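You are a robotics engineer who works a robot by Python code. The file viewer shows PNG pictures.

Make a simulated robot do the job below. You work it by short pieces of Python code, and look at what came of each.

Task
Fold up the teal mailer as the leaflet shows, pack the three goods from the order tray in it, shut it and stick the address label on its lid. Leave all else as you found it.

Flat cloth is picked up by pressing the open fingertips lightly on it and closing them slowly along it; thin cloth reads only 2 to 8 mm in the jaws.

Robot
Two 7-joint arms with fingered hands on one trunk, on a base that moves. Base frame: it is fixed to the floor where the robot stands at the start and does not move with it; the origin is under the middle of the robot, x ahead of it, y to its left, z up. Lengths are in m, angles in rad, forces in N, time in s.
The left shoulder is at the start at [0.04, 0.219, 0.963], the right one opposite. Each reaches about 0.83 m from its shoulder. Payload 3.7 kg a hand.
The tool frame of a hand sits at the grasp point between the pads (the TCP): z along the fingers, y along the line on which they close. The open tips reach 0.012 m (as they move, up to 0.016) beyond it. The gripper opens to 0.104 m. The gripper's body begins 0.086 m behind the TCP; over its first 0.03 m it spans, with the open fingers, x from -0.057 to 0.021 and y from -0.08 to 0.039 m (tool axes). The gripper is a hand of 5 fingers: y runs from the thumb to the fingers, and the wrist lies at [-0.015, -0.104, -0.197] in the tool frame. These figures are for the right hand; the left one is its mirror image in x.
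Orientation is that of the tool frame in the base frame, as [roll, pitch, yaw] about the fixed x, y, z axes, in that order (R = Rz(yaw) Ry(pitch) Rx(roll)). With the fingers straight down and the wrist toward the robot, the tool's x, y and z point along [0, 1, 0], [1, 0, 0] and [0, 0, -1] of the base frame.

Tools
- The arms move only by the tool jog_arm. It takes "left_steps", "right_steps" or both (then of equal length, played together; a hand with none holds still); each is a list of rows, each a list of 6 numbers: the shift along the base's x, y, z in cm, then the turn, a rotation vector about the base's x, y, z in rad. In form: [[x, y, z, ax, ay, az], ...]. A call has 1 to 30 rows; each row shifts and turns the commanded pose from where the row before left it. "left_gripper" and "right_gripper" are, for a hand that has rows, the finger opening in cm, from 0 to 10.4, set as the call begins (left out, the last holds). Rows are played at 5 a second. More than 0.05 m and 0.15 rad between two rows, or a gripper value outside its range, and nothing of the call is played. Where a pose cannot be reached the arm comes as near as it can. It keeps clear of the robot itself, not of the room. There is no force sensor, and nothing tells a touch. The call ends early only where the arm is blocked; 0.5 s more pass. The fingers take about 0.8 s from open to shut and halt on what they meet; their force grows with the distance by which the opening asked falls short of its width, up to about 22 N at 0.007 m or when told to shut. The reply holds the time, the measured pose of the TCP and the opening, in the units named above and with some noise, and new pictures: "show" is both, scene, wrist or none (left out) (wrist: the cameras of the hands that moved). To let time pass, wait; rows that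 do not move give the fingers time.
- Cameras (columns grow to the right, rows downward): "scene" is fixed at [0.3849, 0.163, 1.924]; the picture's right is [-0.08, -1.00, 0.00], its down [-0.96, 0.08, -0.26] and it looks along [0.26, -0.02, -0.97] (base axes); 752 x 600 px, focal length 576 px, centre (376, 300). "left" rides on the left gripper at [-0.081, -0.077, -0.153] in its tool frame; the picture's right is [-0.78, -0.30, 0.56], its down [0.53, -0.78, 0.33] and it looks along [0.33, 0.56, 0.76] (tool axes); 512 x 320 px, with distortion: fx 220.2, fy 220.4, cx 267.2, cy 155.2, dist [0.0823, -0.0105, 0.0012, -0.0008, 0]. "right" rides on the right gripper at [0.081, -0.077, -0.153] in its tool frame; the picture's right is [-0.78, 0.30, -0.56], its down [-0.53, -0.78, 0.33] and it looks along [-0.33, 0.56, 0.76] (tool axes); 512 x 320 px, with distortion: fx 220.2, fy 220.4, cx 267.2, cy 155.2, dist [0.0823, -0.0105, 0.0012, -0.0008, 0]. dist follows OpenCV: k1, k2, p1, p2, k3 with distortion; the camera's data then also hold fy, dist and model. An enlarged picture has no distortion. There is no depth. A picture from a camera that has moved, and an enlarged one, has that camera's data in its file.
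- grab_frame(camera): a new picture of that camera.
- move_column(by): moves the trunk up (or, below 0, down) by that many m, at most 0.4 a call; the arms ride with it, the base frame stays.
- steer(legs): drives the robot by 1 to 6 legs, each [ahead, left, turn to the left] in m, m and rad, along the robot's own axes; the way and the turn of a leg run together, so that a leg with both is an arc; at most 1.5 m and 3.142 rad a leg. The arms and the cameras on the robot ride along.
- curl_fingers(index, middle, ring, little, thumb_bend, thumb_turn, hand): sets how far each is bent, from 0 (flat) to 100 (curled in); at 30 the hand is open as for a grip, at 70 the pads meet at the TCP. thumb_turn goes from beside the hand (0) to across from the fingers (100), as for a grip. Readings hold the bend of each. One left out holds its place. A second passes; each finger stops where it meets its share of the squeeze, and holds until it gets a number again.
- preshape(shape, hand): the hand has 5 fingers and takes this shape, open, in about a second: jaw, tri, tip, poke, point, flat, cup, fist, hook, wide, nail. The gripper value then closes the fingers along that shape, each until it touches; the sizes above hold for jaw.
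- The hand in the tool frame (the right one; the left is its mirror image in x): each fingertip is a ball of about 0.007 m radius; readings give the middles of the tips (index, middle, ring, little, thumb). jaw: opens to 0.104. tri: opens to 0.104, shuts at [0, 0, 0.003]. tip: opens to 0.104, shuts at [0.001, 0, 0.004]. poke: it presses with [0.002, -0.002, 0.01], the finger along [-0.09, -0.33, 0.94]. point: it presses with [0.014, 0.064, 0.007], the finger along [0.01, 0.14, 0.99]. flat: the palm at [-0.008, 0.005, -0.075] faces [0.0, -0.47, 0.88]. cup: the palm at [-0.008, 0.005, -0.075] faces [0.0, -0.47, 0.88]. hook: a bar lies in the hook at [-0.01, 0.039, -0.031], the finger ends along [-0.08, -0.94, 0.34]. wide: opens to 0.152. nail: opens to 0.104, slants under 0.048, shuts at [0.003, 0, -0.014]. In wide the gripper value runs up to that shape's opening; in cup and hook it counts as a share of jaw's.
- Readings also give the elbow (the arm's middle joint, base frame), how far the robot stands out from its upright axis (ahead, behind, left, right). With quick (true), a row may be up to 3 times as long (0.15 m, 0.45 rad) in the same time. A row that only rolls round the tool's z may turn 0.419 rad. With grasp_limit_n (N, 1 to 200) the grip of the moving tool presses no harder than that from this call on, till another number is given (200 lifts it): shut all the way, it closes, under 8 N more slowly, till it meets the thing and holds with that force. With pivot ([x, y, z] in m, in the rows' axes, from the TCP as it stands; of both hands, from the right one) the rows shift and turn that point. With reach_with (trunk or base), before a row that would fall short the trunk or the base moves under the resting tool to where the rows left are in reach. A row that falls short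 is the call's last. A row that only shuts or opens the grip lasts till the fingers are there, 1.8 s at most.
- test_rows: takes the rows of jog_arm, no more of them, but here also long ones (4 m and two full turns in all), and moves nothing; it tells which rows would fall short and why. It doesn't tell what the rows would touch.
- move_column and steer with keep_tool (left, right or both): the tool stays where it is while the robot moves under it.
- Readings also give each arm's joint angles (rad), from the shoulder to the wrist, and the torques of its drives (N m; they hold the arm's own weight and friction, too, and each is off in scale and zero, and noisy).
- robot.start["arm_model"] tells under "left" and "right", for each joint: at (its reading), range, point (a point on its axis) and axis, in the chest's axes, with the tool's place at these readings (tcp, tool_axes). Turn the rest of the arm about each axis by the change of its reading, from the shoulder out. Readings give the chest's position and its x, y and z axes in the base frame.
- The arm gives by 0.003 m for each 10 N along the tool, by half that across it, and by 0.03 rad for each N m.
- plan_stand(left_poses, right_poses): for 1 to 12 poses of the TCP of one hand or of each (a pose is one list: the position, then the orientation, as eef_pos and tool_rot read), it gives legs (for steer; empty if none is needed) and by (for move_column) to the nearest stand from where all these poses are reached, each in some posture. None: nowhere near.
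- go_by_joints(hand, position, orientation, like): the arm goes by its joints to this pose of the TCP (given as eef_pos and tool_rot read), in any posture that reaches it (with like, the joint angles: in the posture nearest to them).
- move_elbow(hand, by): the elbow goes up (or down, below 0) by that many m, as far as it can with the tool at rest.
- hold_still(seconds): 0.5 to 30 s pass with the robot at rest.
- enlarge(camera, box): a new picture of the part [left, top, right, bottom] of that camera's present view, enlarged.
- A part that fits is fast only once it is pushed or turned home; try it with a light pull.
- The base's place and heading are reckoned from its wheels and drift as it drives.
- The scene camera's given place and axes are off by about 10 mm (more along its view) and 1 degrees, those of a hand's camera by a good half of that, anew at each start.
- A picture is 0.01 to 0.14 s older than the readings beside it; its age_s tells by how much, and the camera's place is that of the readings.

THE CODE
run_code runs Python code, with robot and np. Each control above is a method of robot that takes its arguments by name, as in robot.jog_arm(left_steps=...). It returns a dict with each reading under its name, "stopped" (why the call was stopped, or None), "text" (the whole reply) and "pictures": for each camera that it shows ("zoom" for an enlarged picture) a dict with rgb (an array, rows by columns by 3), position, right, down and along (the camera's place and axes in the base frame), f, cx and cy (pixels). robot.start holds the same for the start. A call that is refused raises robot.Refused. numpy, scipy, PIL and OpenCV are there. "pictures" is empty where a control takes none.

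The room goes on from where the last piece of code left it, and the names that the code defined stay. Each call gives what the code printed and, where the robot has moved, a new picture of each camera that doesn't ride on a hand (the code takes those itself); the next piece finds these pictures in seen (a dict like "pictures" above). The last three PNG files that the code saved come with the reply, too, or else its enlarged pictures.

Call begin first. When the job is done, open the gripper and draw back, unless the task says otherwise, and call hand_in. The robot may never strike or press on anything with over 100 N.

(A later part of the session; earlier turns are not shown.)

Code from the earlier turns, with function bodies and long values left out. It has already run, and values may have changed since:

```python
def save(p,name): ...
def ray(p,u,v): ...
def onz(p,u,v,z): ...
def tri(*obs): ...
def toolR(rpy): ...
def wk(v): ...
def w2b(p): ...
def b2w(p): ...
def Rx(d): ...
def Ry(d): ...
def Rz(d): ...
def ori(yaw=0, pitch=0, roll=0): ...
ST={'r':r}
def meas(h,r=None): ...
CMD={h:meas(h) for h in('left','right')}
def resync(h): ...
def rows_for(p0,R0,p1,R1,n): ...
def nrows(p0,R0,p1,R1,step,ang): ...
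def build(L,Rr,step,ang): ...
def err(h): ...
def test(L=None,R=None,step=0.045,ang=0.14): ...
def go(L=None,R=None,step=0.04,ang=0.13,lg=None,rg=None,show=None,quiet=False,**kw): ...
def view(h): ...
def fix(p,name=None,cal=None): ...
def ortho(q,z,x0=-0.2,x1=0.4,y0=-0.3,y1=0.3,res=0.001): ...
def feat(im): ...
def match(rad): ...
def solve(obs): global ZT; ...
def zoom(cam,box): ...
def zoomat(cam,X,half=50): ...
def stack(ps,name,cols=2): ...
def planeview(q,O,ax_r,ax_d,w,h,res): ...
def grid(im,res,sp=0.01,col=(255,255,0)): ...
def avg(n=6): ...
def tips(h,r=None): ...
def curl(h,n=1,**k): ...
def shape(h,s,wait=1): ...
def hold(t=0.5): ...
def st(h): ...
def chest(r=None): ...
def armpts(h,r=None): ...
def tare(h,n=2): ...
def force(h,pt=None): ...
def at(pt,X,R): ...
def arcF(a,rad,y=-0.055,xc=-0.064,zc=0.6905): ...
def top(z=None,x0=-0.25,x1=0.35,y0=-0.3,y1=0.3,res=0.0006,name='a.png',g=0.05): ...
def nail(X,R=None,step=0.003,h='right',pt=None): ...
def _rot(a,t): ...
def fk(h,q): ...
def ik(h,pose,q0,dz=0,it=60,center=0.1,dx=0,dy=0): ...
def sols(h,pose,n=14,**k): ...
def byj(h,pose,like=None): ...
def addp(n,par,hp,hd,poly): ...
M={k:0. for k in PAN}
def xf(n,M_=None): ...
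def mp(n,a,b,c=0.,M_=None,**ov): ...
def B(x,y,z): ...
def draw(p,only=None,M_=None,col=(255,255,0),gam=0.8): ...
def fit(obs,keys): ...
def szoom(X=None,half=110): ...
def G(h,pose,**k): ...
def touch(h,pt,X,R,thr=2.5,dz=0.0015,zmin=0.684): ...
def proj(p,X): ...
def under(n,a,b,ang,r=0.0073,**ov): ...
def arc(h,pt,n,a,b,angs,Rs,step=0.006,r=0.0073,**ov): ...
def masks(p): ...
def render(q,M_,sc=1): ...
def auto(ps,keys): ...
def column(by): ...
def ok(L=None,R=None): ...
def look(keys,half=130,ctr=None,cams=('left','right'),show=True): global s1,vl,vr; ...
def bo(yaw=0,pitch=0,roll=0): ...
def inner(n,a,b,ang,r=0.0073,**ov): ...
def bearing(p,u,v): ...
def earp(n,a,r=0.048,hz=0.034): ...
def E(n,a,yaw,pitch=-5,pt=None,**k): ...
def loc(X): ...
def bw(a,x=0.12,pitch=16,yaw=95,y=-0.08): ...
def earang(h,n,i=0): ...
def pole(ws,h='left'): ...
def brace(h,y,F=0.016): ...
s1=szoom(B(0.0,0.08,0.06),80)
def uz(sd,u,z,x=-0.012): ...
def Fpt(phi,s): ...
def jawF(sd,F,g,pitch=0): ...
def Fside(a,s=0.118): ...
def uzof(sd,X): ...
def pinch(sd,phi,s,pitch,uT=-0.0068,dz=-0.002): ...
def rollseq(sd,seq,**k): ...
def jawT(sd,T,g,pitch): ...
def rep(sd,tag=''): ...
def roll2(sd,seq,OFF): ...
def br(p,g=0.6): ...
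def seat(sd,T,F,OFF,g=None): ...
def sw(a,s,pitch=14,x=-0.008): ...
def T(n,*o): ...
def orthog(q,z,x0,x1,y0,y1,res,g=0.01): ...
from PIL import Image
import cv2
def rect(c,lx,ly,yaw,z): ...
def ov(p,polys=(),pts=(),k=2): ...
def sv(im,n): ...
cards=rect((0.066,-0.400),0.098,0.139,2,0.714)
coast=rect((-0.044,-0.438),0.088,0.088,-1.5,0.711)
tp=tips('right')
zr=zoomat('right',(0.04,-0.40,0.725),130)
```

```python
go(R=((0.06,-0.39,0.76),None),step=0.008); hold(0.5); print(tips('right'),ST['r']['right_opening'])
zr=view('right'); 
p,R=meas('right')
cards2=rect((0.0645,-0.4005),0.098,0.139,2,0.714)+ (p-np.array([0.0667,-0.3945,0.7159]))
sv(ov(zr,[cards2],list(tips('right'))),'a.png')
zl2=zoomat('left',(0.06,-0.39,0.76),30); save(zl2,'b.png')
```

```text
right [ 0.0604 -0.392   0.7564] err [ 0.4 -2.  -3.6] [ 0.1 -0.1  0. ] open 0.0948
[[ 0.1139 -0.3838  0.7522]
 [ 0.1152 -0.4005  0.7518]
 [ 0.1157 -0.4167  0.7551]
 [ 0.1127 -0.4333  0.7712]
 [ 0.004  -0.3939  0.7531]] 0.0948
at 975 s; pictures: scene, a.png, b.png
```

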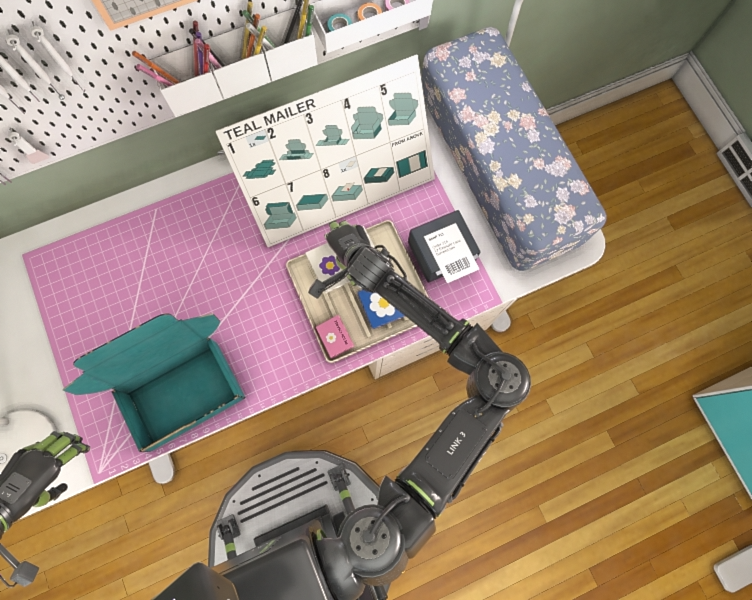

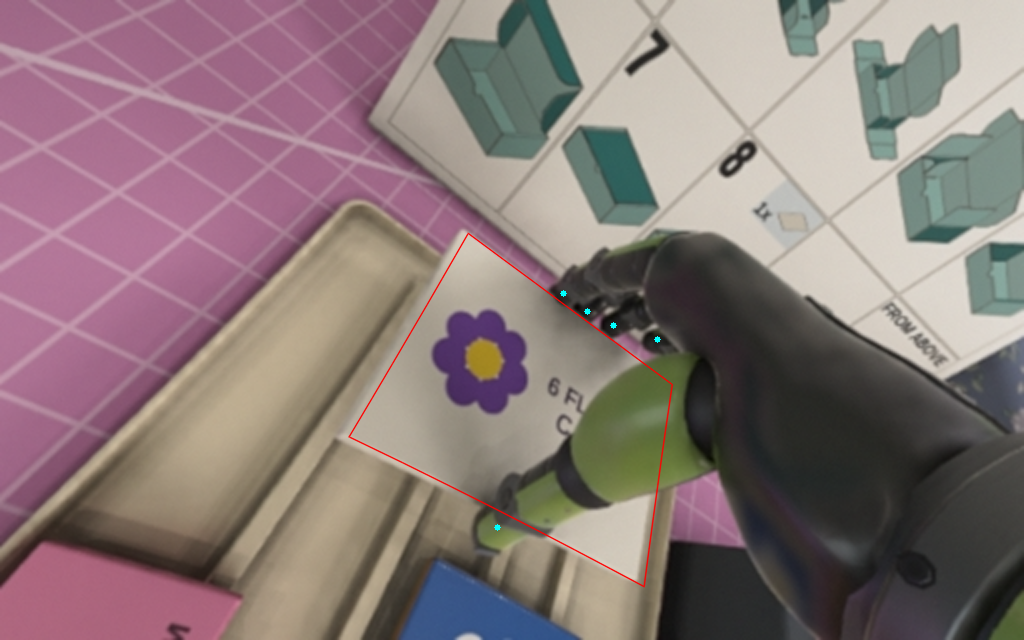

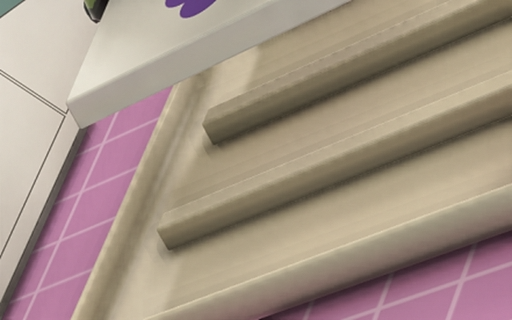

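```python
path=[((0.03,-0.37,0.81),None),((-0.07,-0.25,0.815),bo(-1,0)),(B(-0.03,0.006,0.12),bo(0,0)),(B(-0.002,0.006,0.09),None)]
ok(R=path)
go(R=path,step=0.02); hold(0.5); print(ST['r']['right_opening'])
look(['x','y','yaw'],half=120)
print({k:round(M[k],4) for k in('x','y','yaw')}); print(np.round([loc(t) for t in tips('right')],4))
```

```text
every row is in reach
right [-0.0671  0.0322  0.7793] err [-0.3 -1.1 -3.9] [-0.  -0.1  0.1] open 0.0927
0.0927
{'x': -0.064, 'y': 0.0284, 'yaw': 5.8045}
{'x': -0.064, 'y': 0.0284, 'yaw': 5.8045}
[[ 0.0512  0.0102  0.0818]
 [ 0.0521 -0.0067  0.0834]
 [ 0.0519 -0.0239  0.0853]
 [ 0.0482 -0.0389  0.1011]
 [-0.0592  0.0039  0.083 ]]
at 983 s; pictures: scene, b.png, a.png
```

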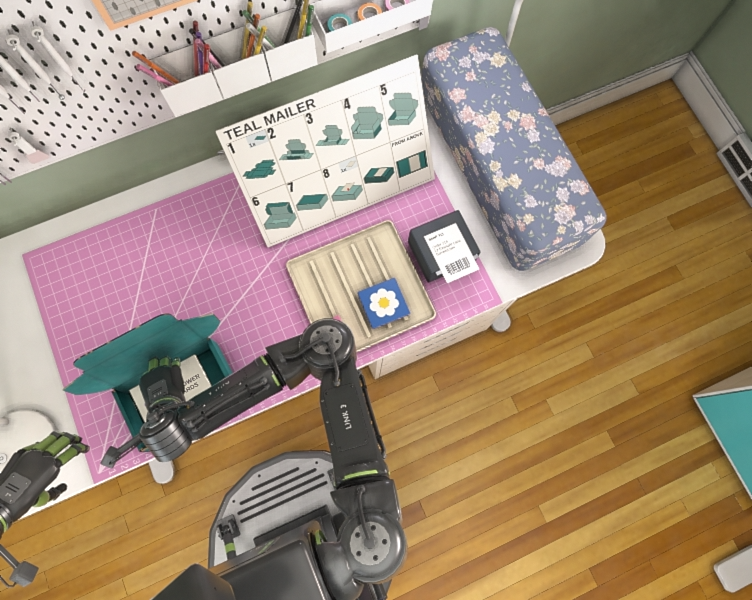

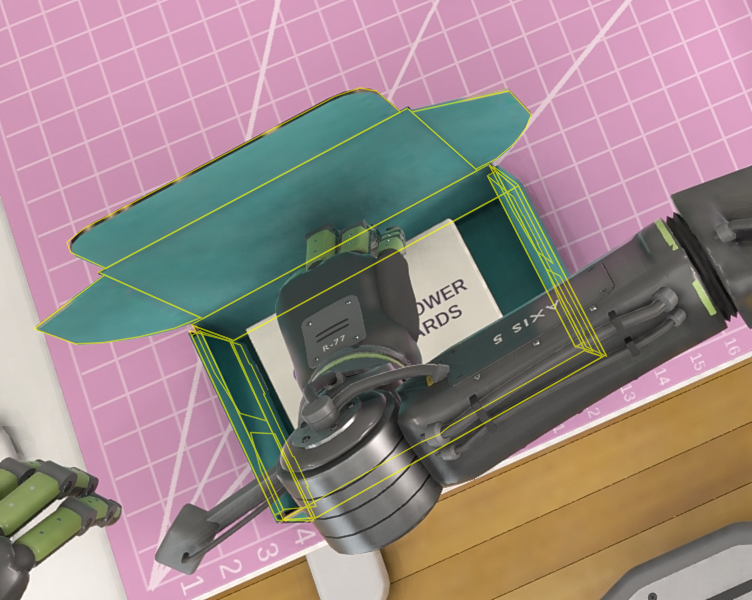

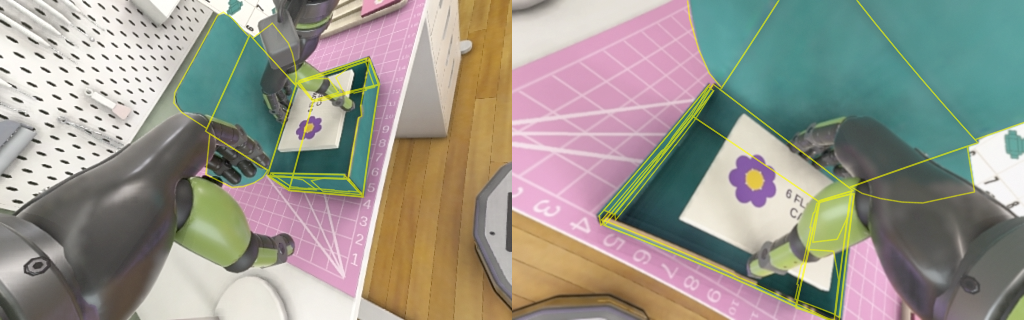

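```python
go(R=(B(0.001,0.006,0.085),bo(0,0)),step=0.01); tare('right')
for z in (0.072,0.06,0.048,0.036):
    go(R=(B(0.001,0.006,z),None),step=0.006,quiet=True); F=force('right'); print(z,np.round(loc(meas('right')[0]),4),F)
    if np.linalg.norm(F)>4: break
print(np.round([loc(t) for t in tips('right')],4))
z1=zoomat('left',B(0,0,0.05),70); vr=view('right')
sv(ov(z1),'a.png'); sv(ov(vr),'b.png')
```

```text
right [-0.0637  0.0329  0.7751] err [-0.1 -1.6 -3.1] [-0.  -0.1  0.2] open 0.0927
0.072 [0.0006 0.0059 0.0685] [-0.4913 -0.6546  1.1427]
0.06 [0.0009 0.006  0.0565] [-0.2592 -0.517   0.402 ]
0.048 [0.0006 0.0049 0.0451] [-0.6961 -0.4169  1.0059]
0.036 [0.0008 0.0042 0.0347] [ 0.6164  0.1443 -0.4059]
[[ 0.0539  0.0107  0.0304]
 [ 0.0552 -0.0067  0.0319]
 [ 0.0554 -0.0237  0.0339]
 [ 0.0518 -0.0387  0.0497]
 [-0.0559  0.0032  0.0323]]
at 988 s; pictures: scene, a.png, b.png
```

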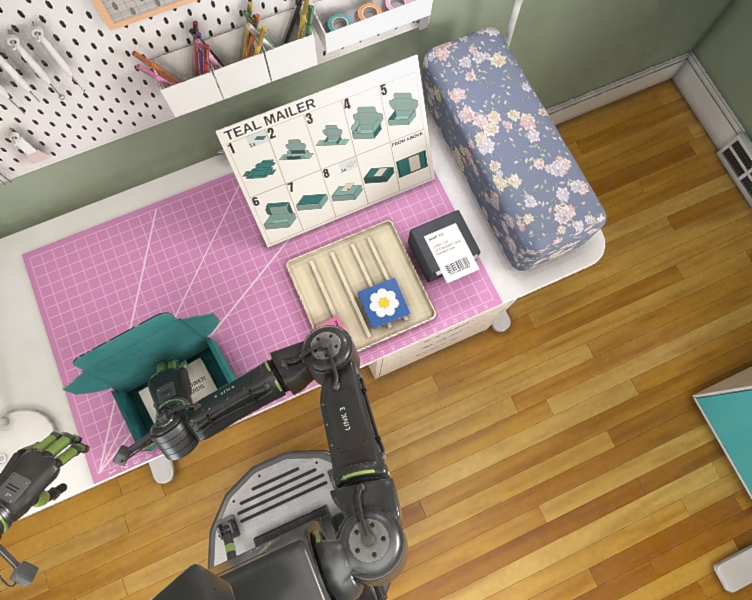

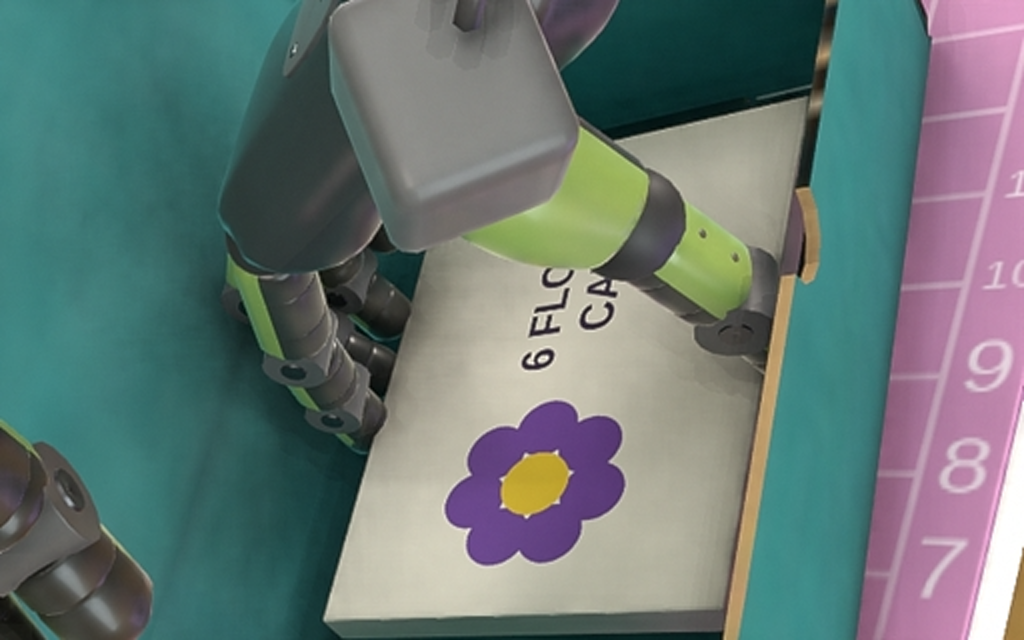

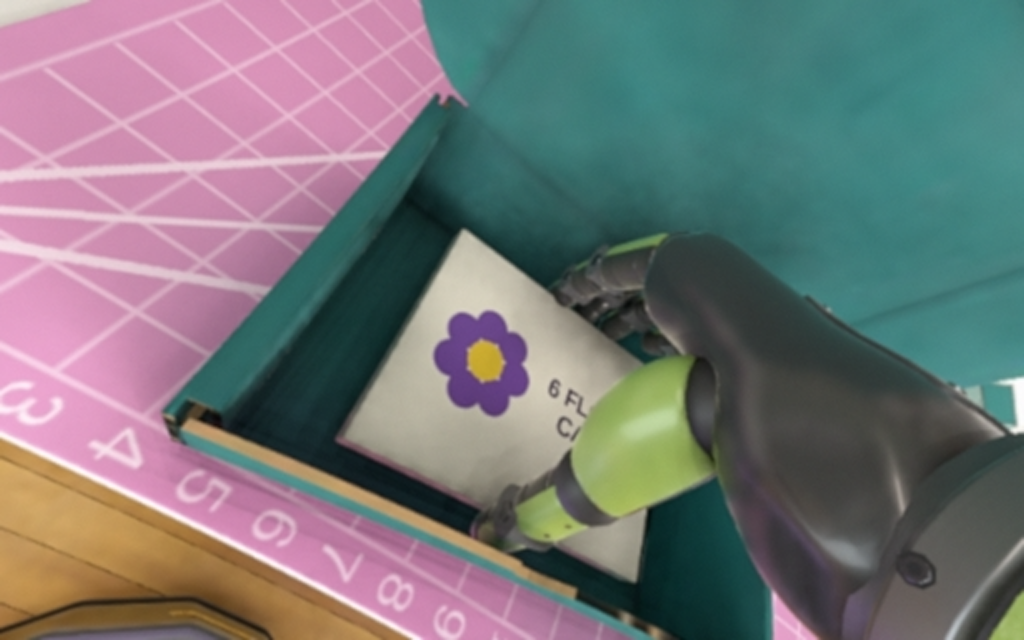

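```python
for z in (0.027,0.021,0.018,0.016,0.0145):
    go(R=(B(0.0012,0.006,z),None),step=0.004,quiet=True); F=force('right'); print(z,np.round(loc(meas('right')[0]),4),F)
    if F[2]>2.5: break
go(R=(CMD['right'][0],None),rg=10.0); hold(1); print(ST['r']['right_opening'],force('right'))
print(np.round([loc(t) for t in tips('right')],4))
z1=zoomat('left',B(0,0,0.05),70); vr=view('right')
sv(ov(z1),'a.png'); sv(ov(vr),'b.png')
```

```text
0.027 [-0.0006  0.0053  0.0259] [0.4382 0.0018 2.3634]
0.021 [0.0001 0.0049 0.0215] [ 0.0365 -0.6616  5.1334]
right [-0.0655  0.0345  0.7141] err [-2.1  0.  -0.1] [ 0.1 -0.5  0.2] open 0.0949
0.0926 [ 1.0235 -0.0462  0.2532]
[[ 0.0552  0.0112  0.0142]
 [ 0.0544 -0.0059  0.0135]
 [ 0.0536 -0.0213  0.0176]
 [ 0.0507 -0.0363  0.0344]
 [-0.0561  0.0045  0.0163]]
at 991 s; pictures: scene, a.png, b.png
```

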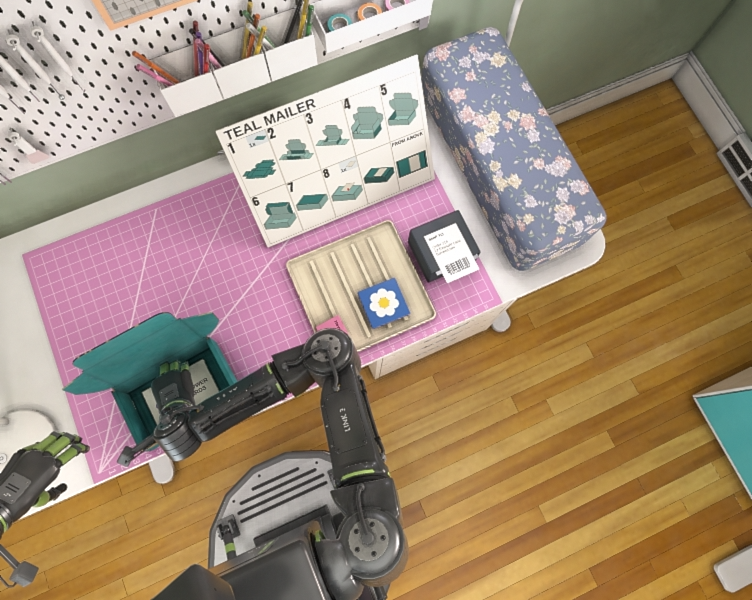

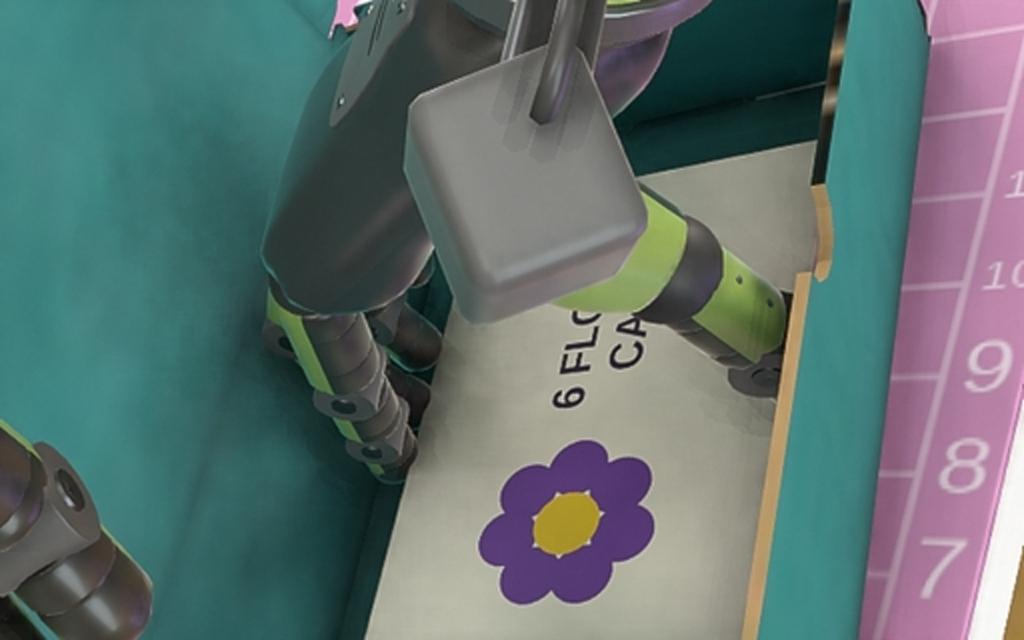

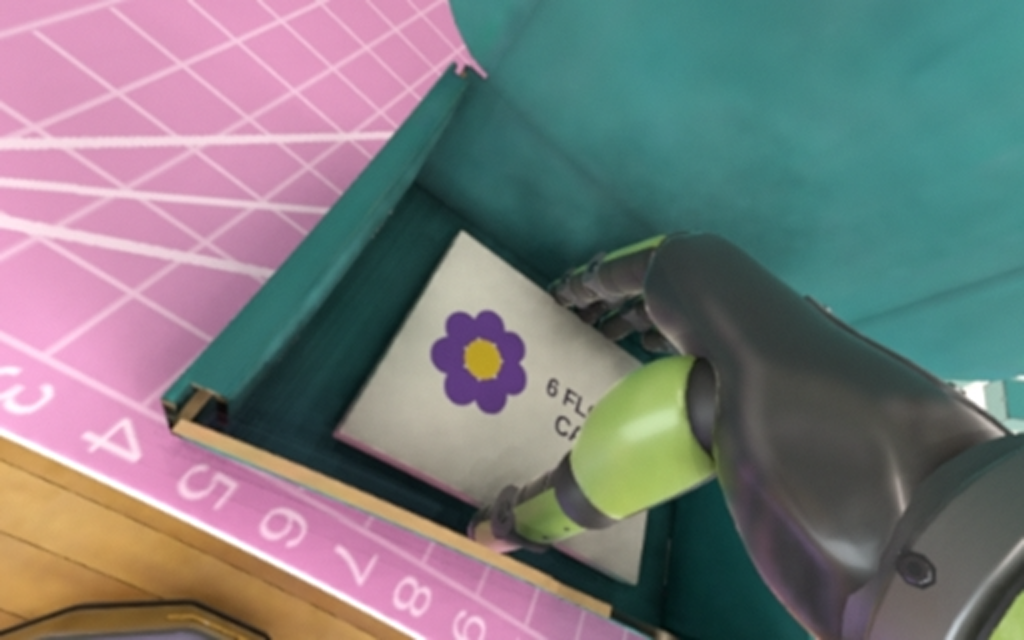

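```python
for z in (0.018,0.016):
    go(R=(B(0.0,0.006,z),None),step=0.004,quiet=True); F=force('right'); print(z,np.round(loc(meas('right')[0]),4),F)
go(R=(CMD['right'][0],None),rg=10.4); hold(1); print(ST['r']['right_opening'],force('right'))
print(np.round([loc(t) for t in tips('right')],4))
go(R=(B(0.0,0.006,0.03),None),step=0.004); print(ST['r']['right_opening'],force('right'))
print(np.round([loc(t) for t in tips('right')],4))
z1=zoomat('left',B(0,0,0.05),90); vr=view('right')
sv(ov(z1),'a.png'); sv(ov(vr),'b.png')
```

```text
0.018 [0.0001 0.0048 0.0178] [2.0406 0.2336 4.5686]
0.016 [0.0002 0.0059 0.0168] [1.801  0.2538 5.0581]
right [-0.0641  0.0345  0.7101] err [0.5 0.2 0.9] [ 0.2 -0.6  0.2] open 0.0999
0.1 [1.7154 0.1743 4.4626]
[[ 0.0583  0.0098  0.0135]
 [ 0.0557 -0.0067  0.0116]
 [ 0.0587 -0.0241  0.0163]
 [ 0.0481 -0.0379  0.0316]
 [-0.0559  0.0045  0.0123]]
right [-0.0657  0.0322  0.7191] err [-1.1 -2.1 -4.1] [ 0.  -0.   0.2] open 0.1004
0.1004 [ 0.2476  0.2003 -1.3377]
[[ 0.0562  0.0095  0.0227]
 [ 0.0553 -0.0064  0.0207]
 [ 0.0537 -0.0233  0.026 ]
 [ 0.0517 -0.0399  0.043 ]
 [-0.0563  0.0032  0.0232]]
at 997 s; pictures: scene, a.png, b.png
```

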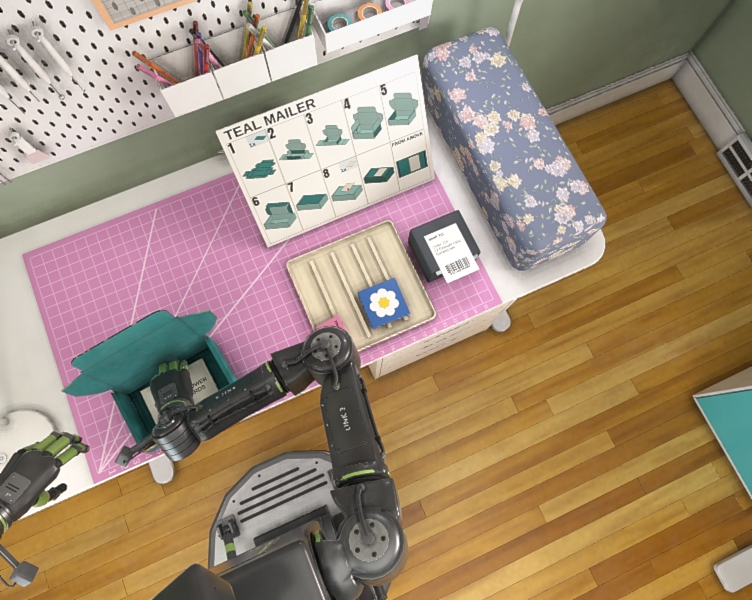

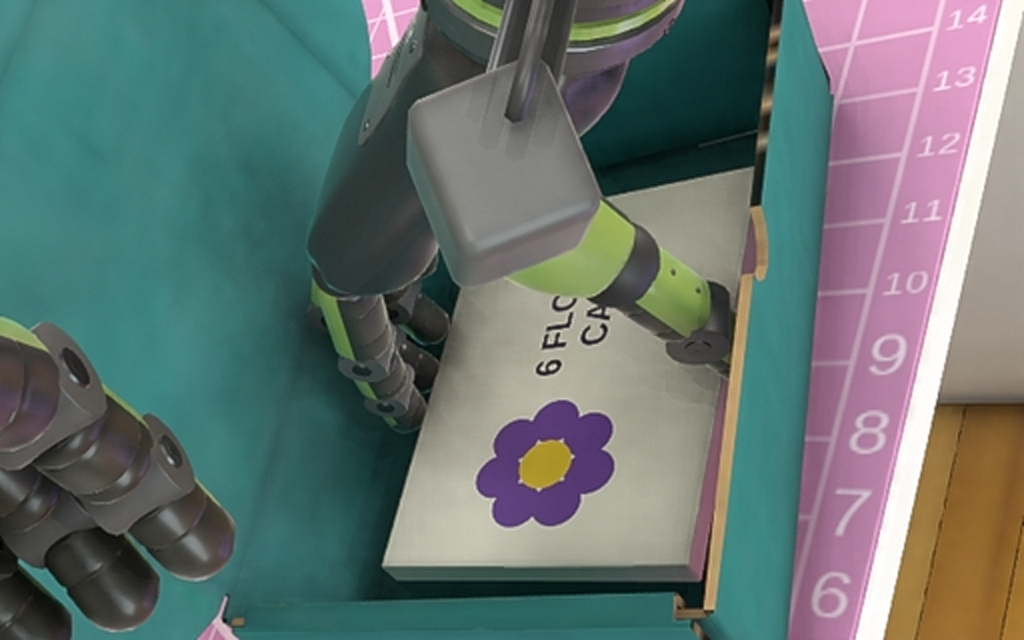

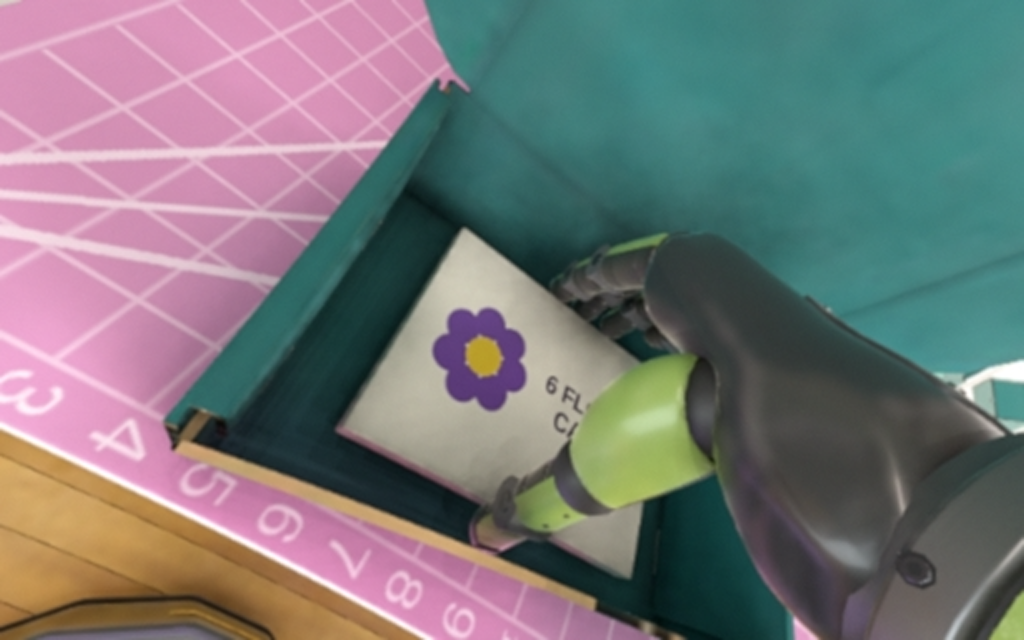

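```python
go(R=(B(0.0,0.006,0.018),None),step=0.004); print(force('right'))
TH=np.array([0,-0.058,0.003]); p,R=CMD['right']; X=p+R@TH
for a in (3,6,9):
    go(R=at(TH,X+np.array([0.0003*a,0,0]),bo(0,a)),step=0.004,ang=0.03,quiet=True); print(a,ST['r']['right_opening'],force('right'),np.round([loc(t)[[0,2]] for t in tips('right')],4).tolist())
hold(0.5)
z1=zoomat('left',B(0,0,0.05),90); vr=view('right')
sv(ov(z1),'a.png'); sv(ov(vr),'b.png')
```

```text
right [-0.0642  0.0335  0.7126] err [ 0.4 -0.9  1.4] [ 0.  -0.8  0. ] open 0.0995
[-0.3139  0.2823  6.9416]
3 0.1007 [0.935  0.3174 2.0104] [[0.0581, 0.0186], [0.0573, 0.0174], [0.0581, 0.0222], [0.0559, 0.0418], [-0.0575, 0.0138]]
6 0.1013 [ 0.9713  0.4531 -1.1662] [[0.0583, 0.0247], [0.056, 0.0237], [0.058, 0.028], [0.0549, 0.0475], [-0.0567, 0.0153]]
9 0.1057 [ 1.2916  0.5398 -0.9676] [[0.0597, 0.0304], [0.0616, 0.0296], [0.0592, 0.0337], [0.055, 0.053], [-0.0581, 0.0144]]
at 1002 s; pictures: scene, a.png, b.png
```

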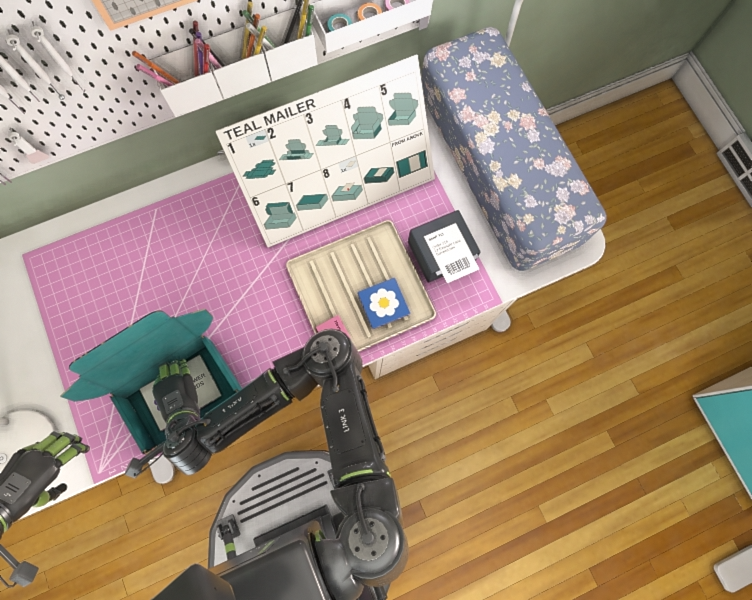

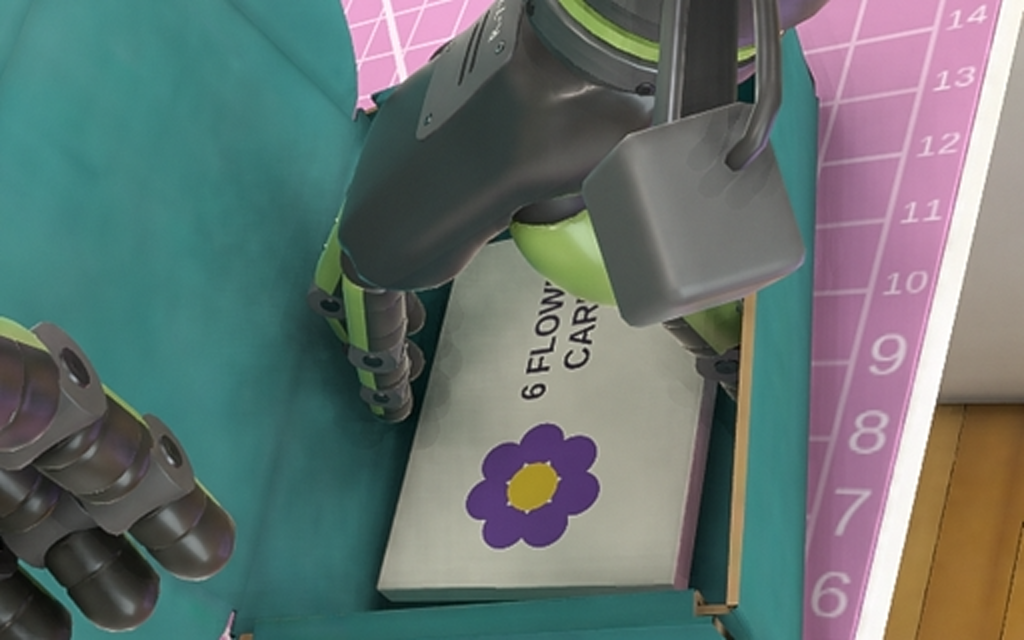

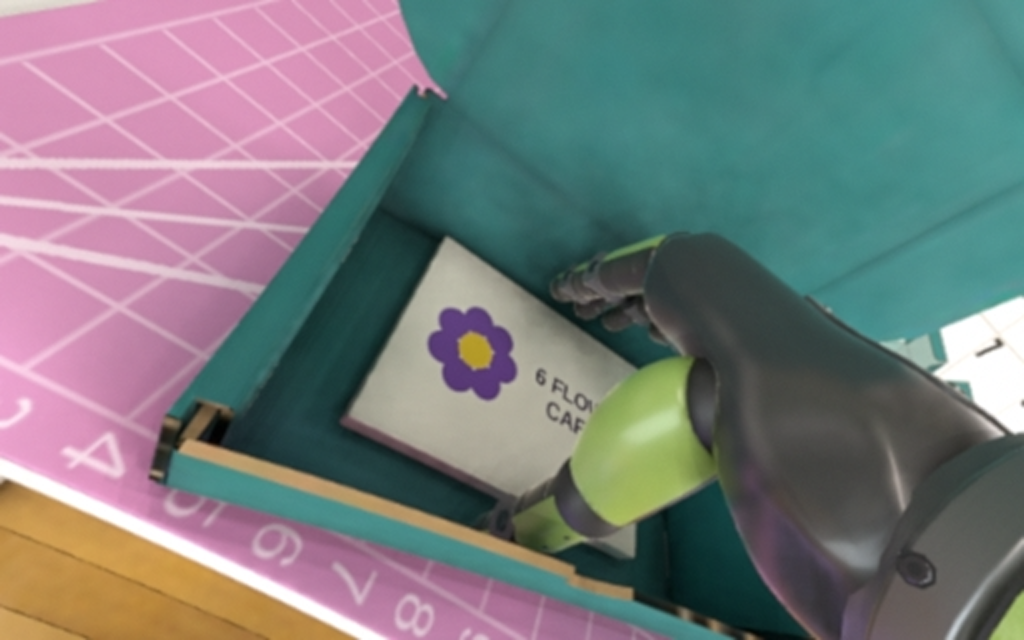

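```python
go(R=(CMD['right'][0],None),rg=9.6,quiet=True); go(R=(CMD['right'][0],None),rg=8.8,quiet=True); hold(0.5)
print(force('right'),np.round([loc(t)[[0,2]] for t in tips('right')],4).tolist())
go(R=(CMD['right'][0]+[0.002,0,0.02],None),step=0.005); 
go(R=(B(-0.01,0.0,0.11),None),step=0.012)
go(R=[(B(-0.03,-0.10,0.13),None),((-0.06,-0.30,0.83),ori(0,0))],step=0.03,grasp_limit_n=200)
look(['x','y','yaw','back','lid'],half=110)
print({k:round(M[k],4) for k in('x','y','yaw','back','lid')})
save(s1,'c.png')
```

```text
[ 0.8039  0.4285 -0.6182] [[0.0532, 0.0291], [0.0528, 0.0287], [0.0534, 0.0326], [0.0493, 0.048], [-0.0493, 0.0143]]
right [-0.0609  0.0323  0.7374] err [ 0.1 -1.9 -2.8] [0.2 0.  0. ] open 0.0884
right [-0.0753  0.026   0.8006] err [-1.4 -1.4 -2.6] [ 0.2  0.  -0.1] open 0.0884
right [-0.0591 -0.2992  0.8275] err [ 0.9  0.8 -2.5] [-0.2 -0.   0.4] open 0.0884
{'x': -0.0584, 'y': 0.033, 'yaw': 8.7417, 'back': 85.1964, 'lid': -1.6873}
{'x': -0.0584, 'y': 0.033, 'yaw': 8.7417, 'back': 85.1964, 'lid': -1.6873}
at 1013 s; pictures: scene, b.png, a.png, c.png
```

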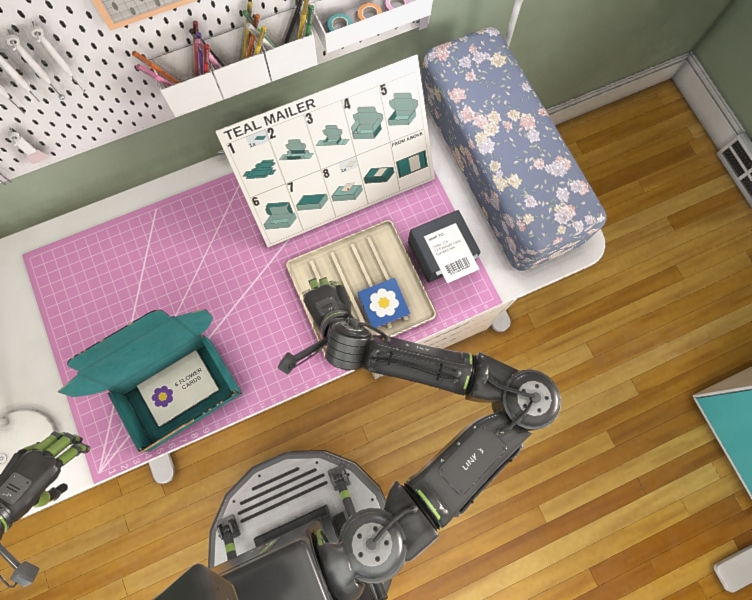

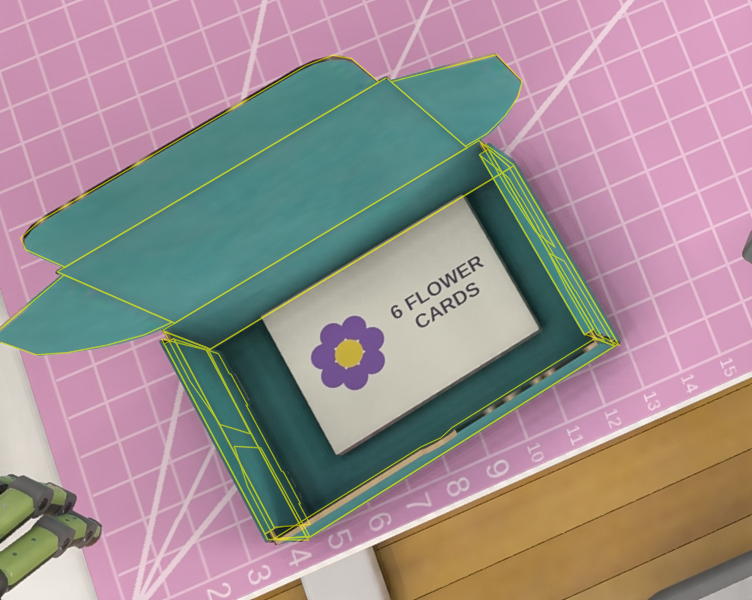

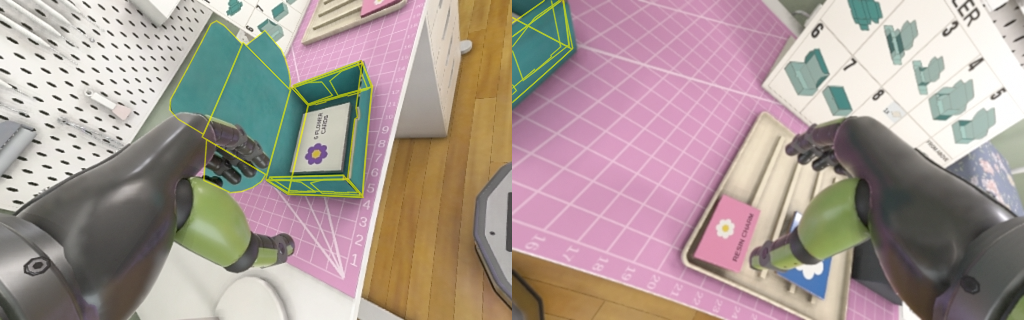

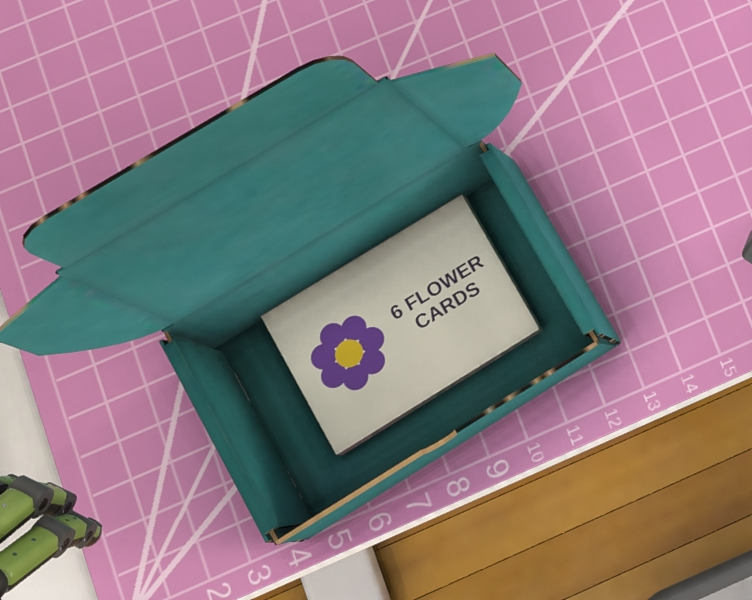

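```python
q=fix(s1); print('cards in box',[np.round(loc(onz(q,u,v,0.705)),4).tolist() for u,v in[(263,317),(464,196),(540,328),(337,454)]])
shape('right','tri',0.5)
go(R=((-0.03,-0.445,0.80),ori(-1.5,0)),rg=10.2); hold(0.5)
vr=view('right'); zr=zoomat('right',(-0.05,-0.40,0.71),150)
im=orthog(fix(vr),0.711,-0.14,0.06,-0.54,-0.26,0.0003); 
print(type(im), getattr(im,'shape',None))
sv(im,'a.png') if isinstance(im,np.ndarray) else im.save('a.png')
sv(ov(vr,[],list(tips('right'))),'b.png')
```

```text
cards in box [[0.0627, 0.0653, 0.0118], [0.0624, -0.0732, 0.0118], [-0.0349, -0.0731, 0.0118], [-0.0349, 0.0656, 0.0118]]
right tri [30.0, 30.0, 95.0, 96.0, 34.0, 97.0] [[0.0082, 0.058, 0.0027], [-0.0092, 0.0588, 0.0038], [-0.025, -0.0071, -0.0546], [-0.0365, -0.0077, -0.0608], [-0.0002, -0.0605, 0.0012]]
right [-0.0283 -0.4473  0.7969] err [ 1.7 -2.3 -3.1] [0.  0.1 0.1] open 0.0943
<class 'numpy.ndarray'> (667, 934, 3)
at 1018 s; pictures: scene, a.png, b.png
```

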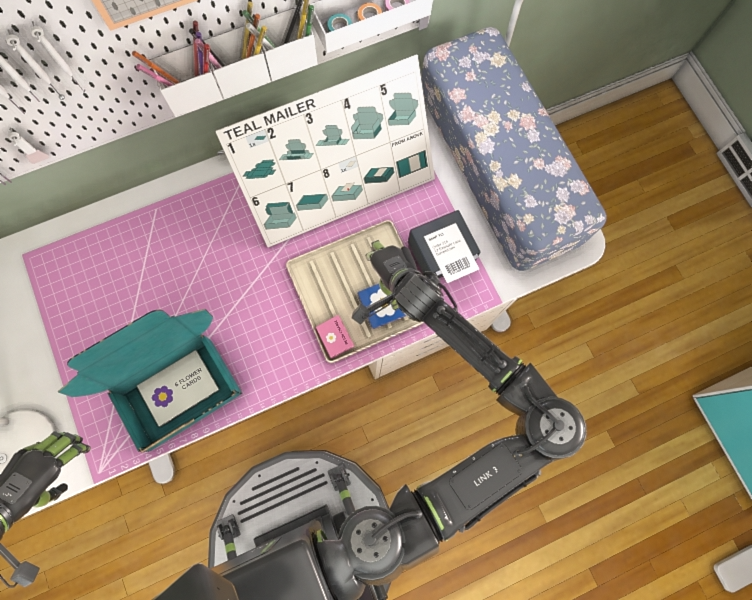

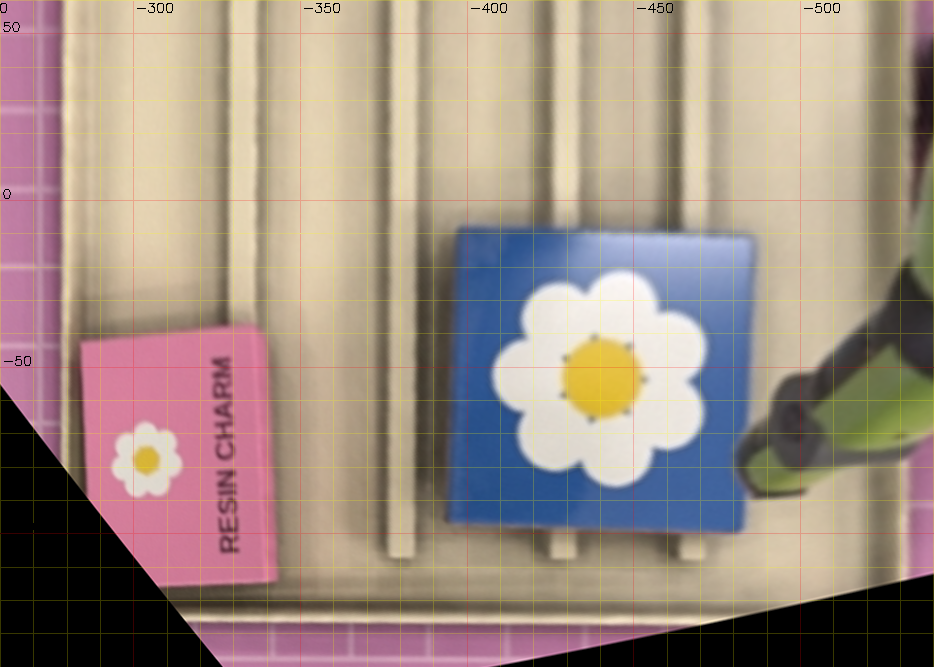

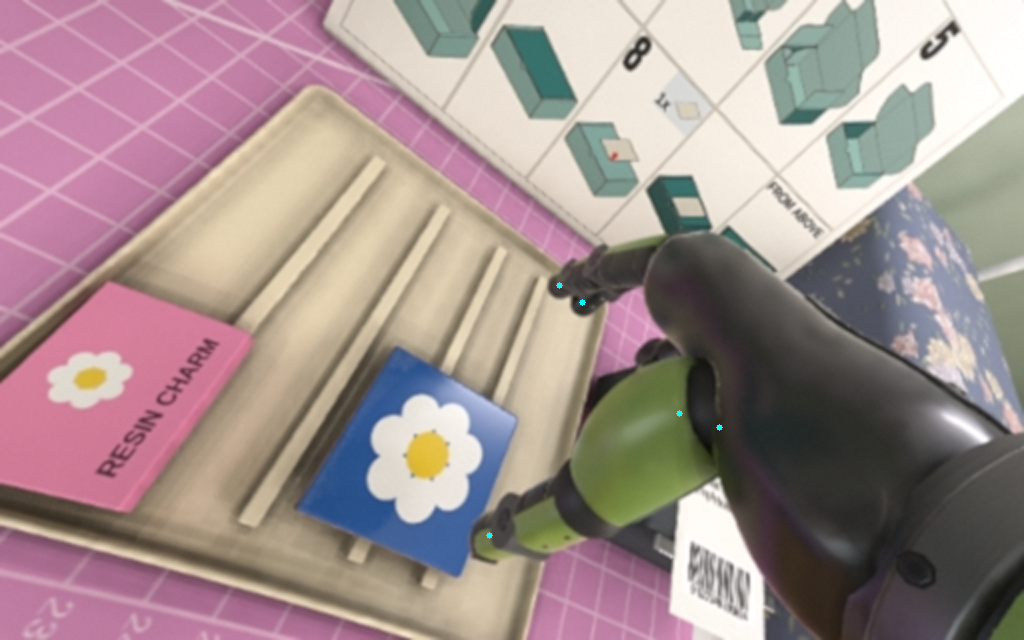

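```python
go(R=((-0.0545,-0.447,0.735),ori(-2,0)),step=0.02,rg=10.0); hold(0.5); tare('right'); print(tips('right')[[0,1,4]])
for z in (0.725,0.719,0.716,0.7145):
    go(R=((-0.054,-0.447,z),None),step=0.005,quiet=True); F=force('right'); print(z,meas('right')[0],F)
    if F[2]>2.5: break
print(tips('right')[[0,1,4]])
coast=rect((-0.0535,-0.4402),0.088,0.088,-2,0.711)
zr=zoomat('right',(-0.05,-0.44,0.712),120)
sv(ov(zr,[coast],list(tips('right'))),'a.png')
```

```text
right [-0.0555 -0.4473  0.7308] err [-1.  -0.3 -4.2] [ 0.1  0.  -0.1] open 0.0988
[[-0.0007 -0.4407  0.727 ]
 [ 0.0017 -0.4589  0.7275]
 [-0.1138 -0.4455  0.7288]]
0.725 [-0.0545 -0.4464  0.7212] [-0.8335  0.1974  1.0436]
0.719 [-0.0544 -0.4484  0.7161] [ 0.2063  0.0495 -0.3794]
0.716 [-0.0551 -0.4475  0.7128] [-0.8913  0.0107  0.9128]
0.7145 [-0.0555 -0.4481  0.7107] [-1.2845  0.1001  1.3421]
[[-0.0008 -0.4417  0.7067]
 [ 0.0016 -0.4599  0.7072]
 [-0.1139 -0.4464  0.7085]]
at 1025 s; pictures: scene, a.png
```

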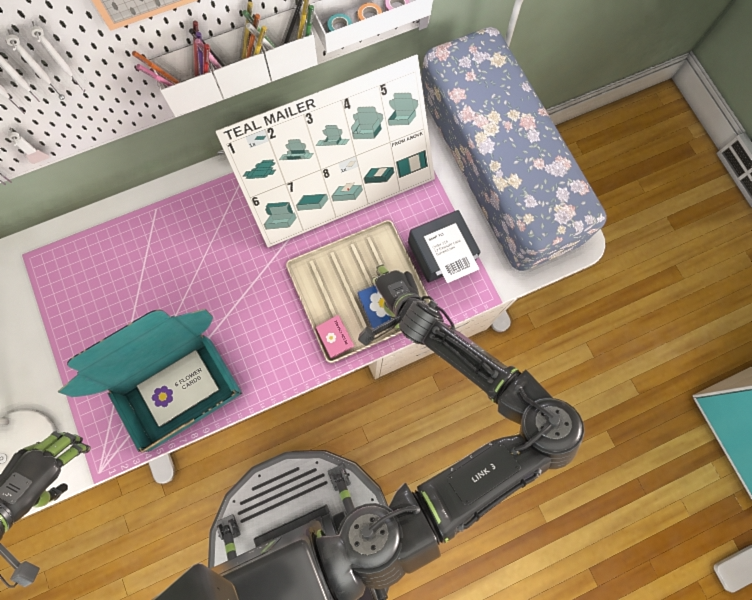

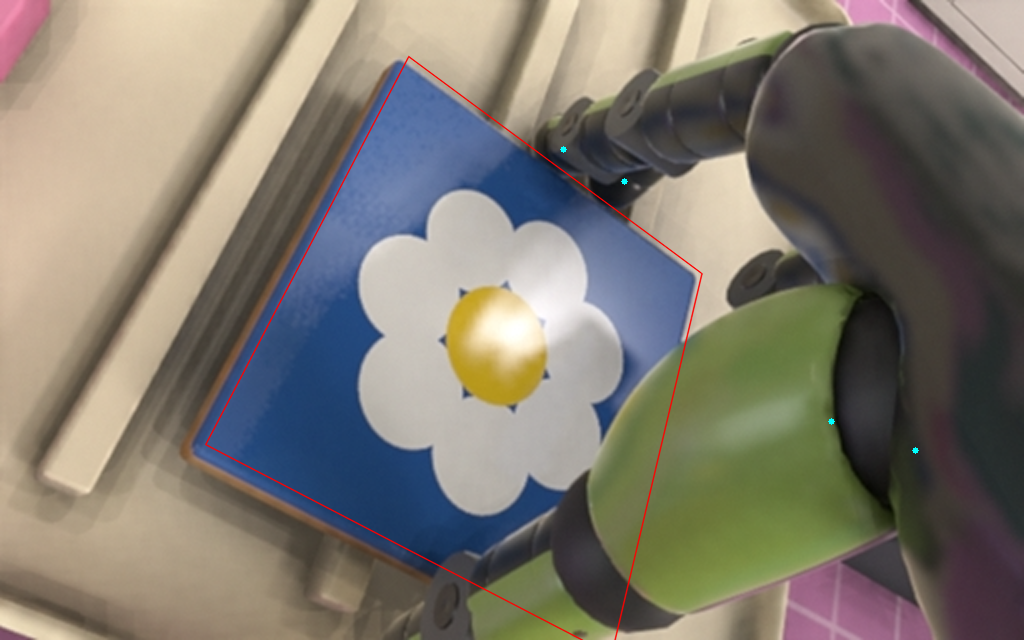

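```python
go(R=((-0.054,-0.447,0.715),None),rg=9.2,grasp_limit_n=14,quiet=True); hold(0.5)
go(R=((-0.054,-0.447,0.715),None),rg=7.8); hold(0.7); print(tips('right')[[0,1,4]],force('right'))
pg=meas('right')
go(R=((-0.054,-0.447,0.745),None),step=0.005); hold(0.5); print(tips('right')[[0,1,4]],force('right'))
p,R=meas('right')
zr=view('right')
sv(ov(zr,[coast+(p-pg[0])],list(tips('right'))),'a.png')
save(zoomat('left',(-0.054,-0.447,0.73),30),'b.png')
```

```text
right [-0.0532 -0.448   0.7111] err [ 0.8 -1.  -3.9] [ 0.1  0.  -0.1] open 0.0919
[[-0.0013 -0.4417  0.7059]
 [-0.0034 -0.4581  0.7067]
 [-0.1027 -0.4462  0.7068]] [ 0.0841 -0.2214 -0.138 ]
right [-0.0538 -0.4477  0.7409] err [ 0.2 -0.7 -4.1] [ 0.1  0.  -0.1] open 0.0918
[[-0.0038 -0.4409  0.7359]
 [-0.0039 -0.4577  0.7364]
 [-0.1033 -0.4458  0.7363]] [-1.0406  0.127   0.9251]
at 1030 s; pictures: scene, a.png, b.png
```

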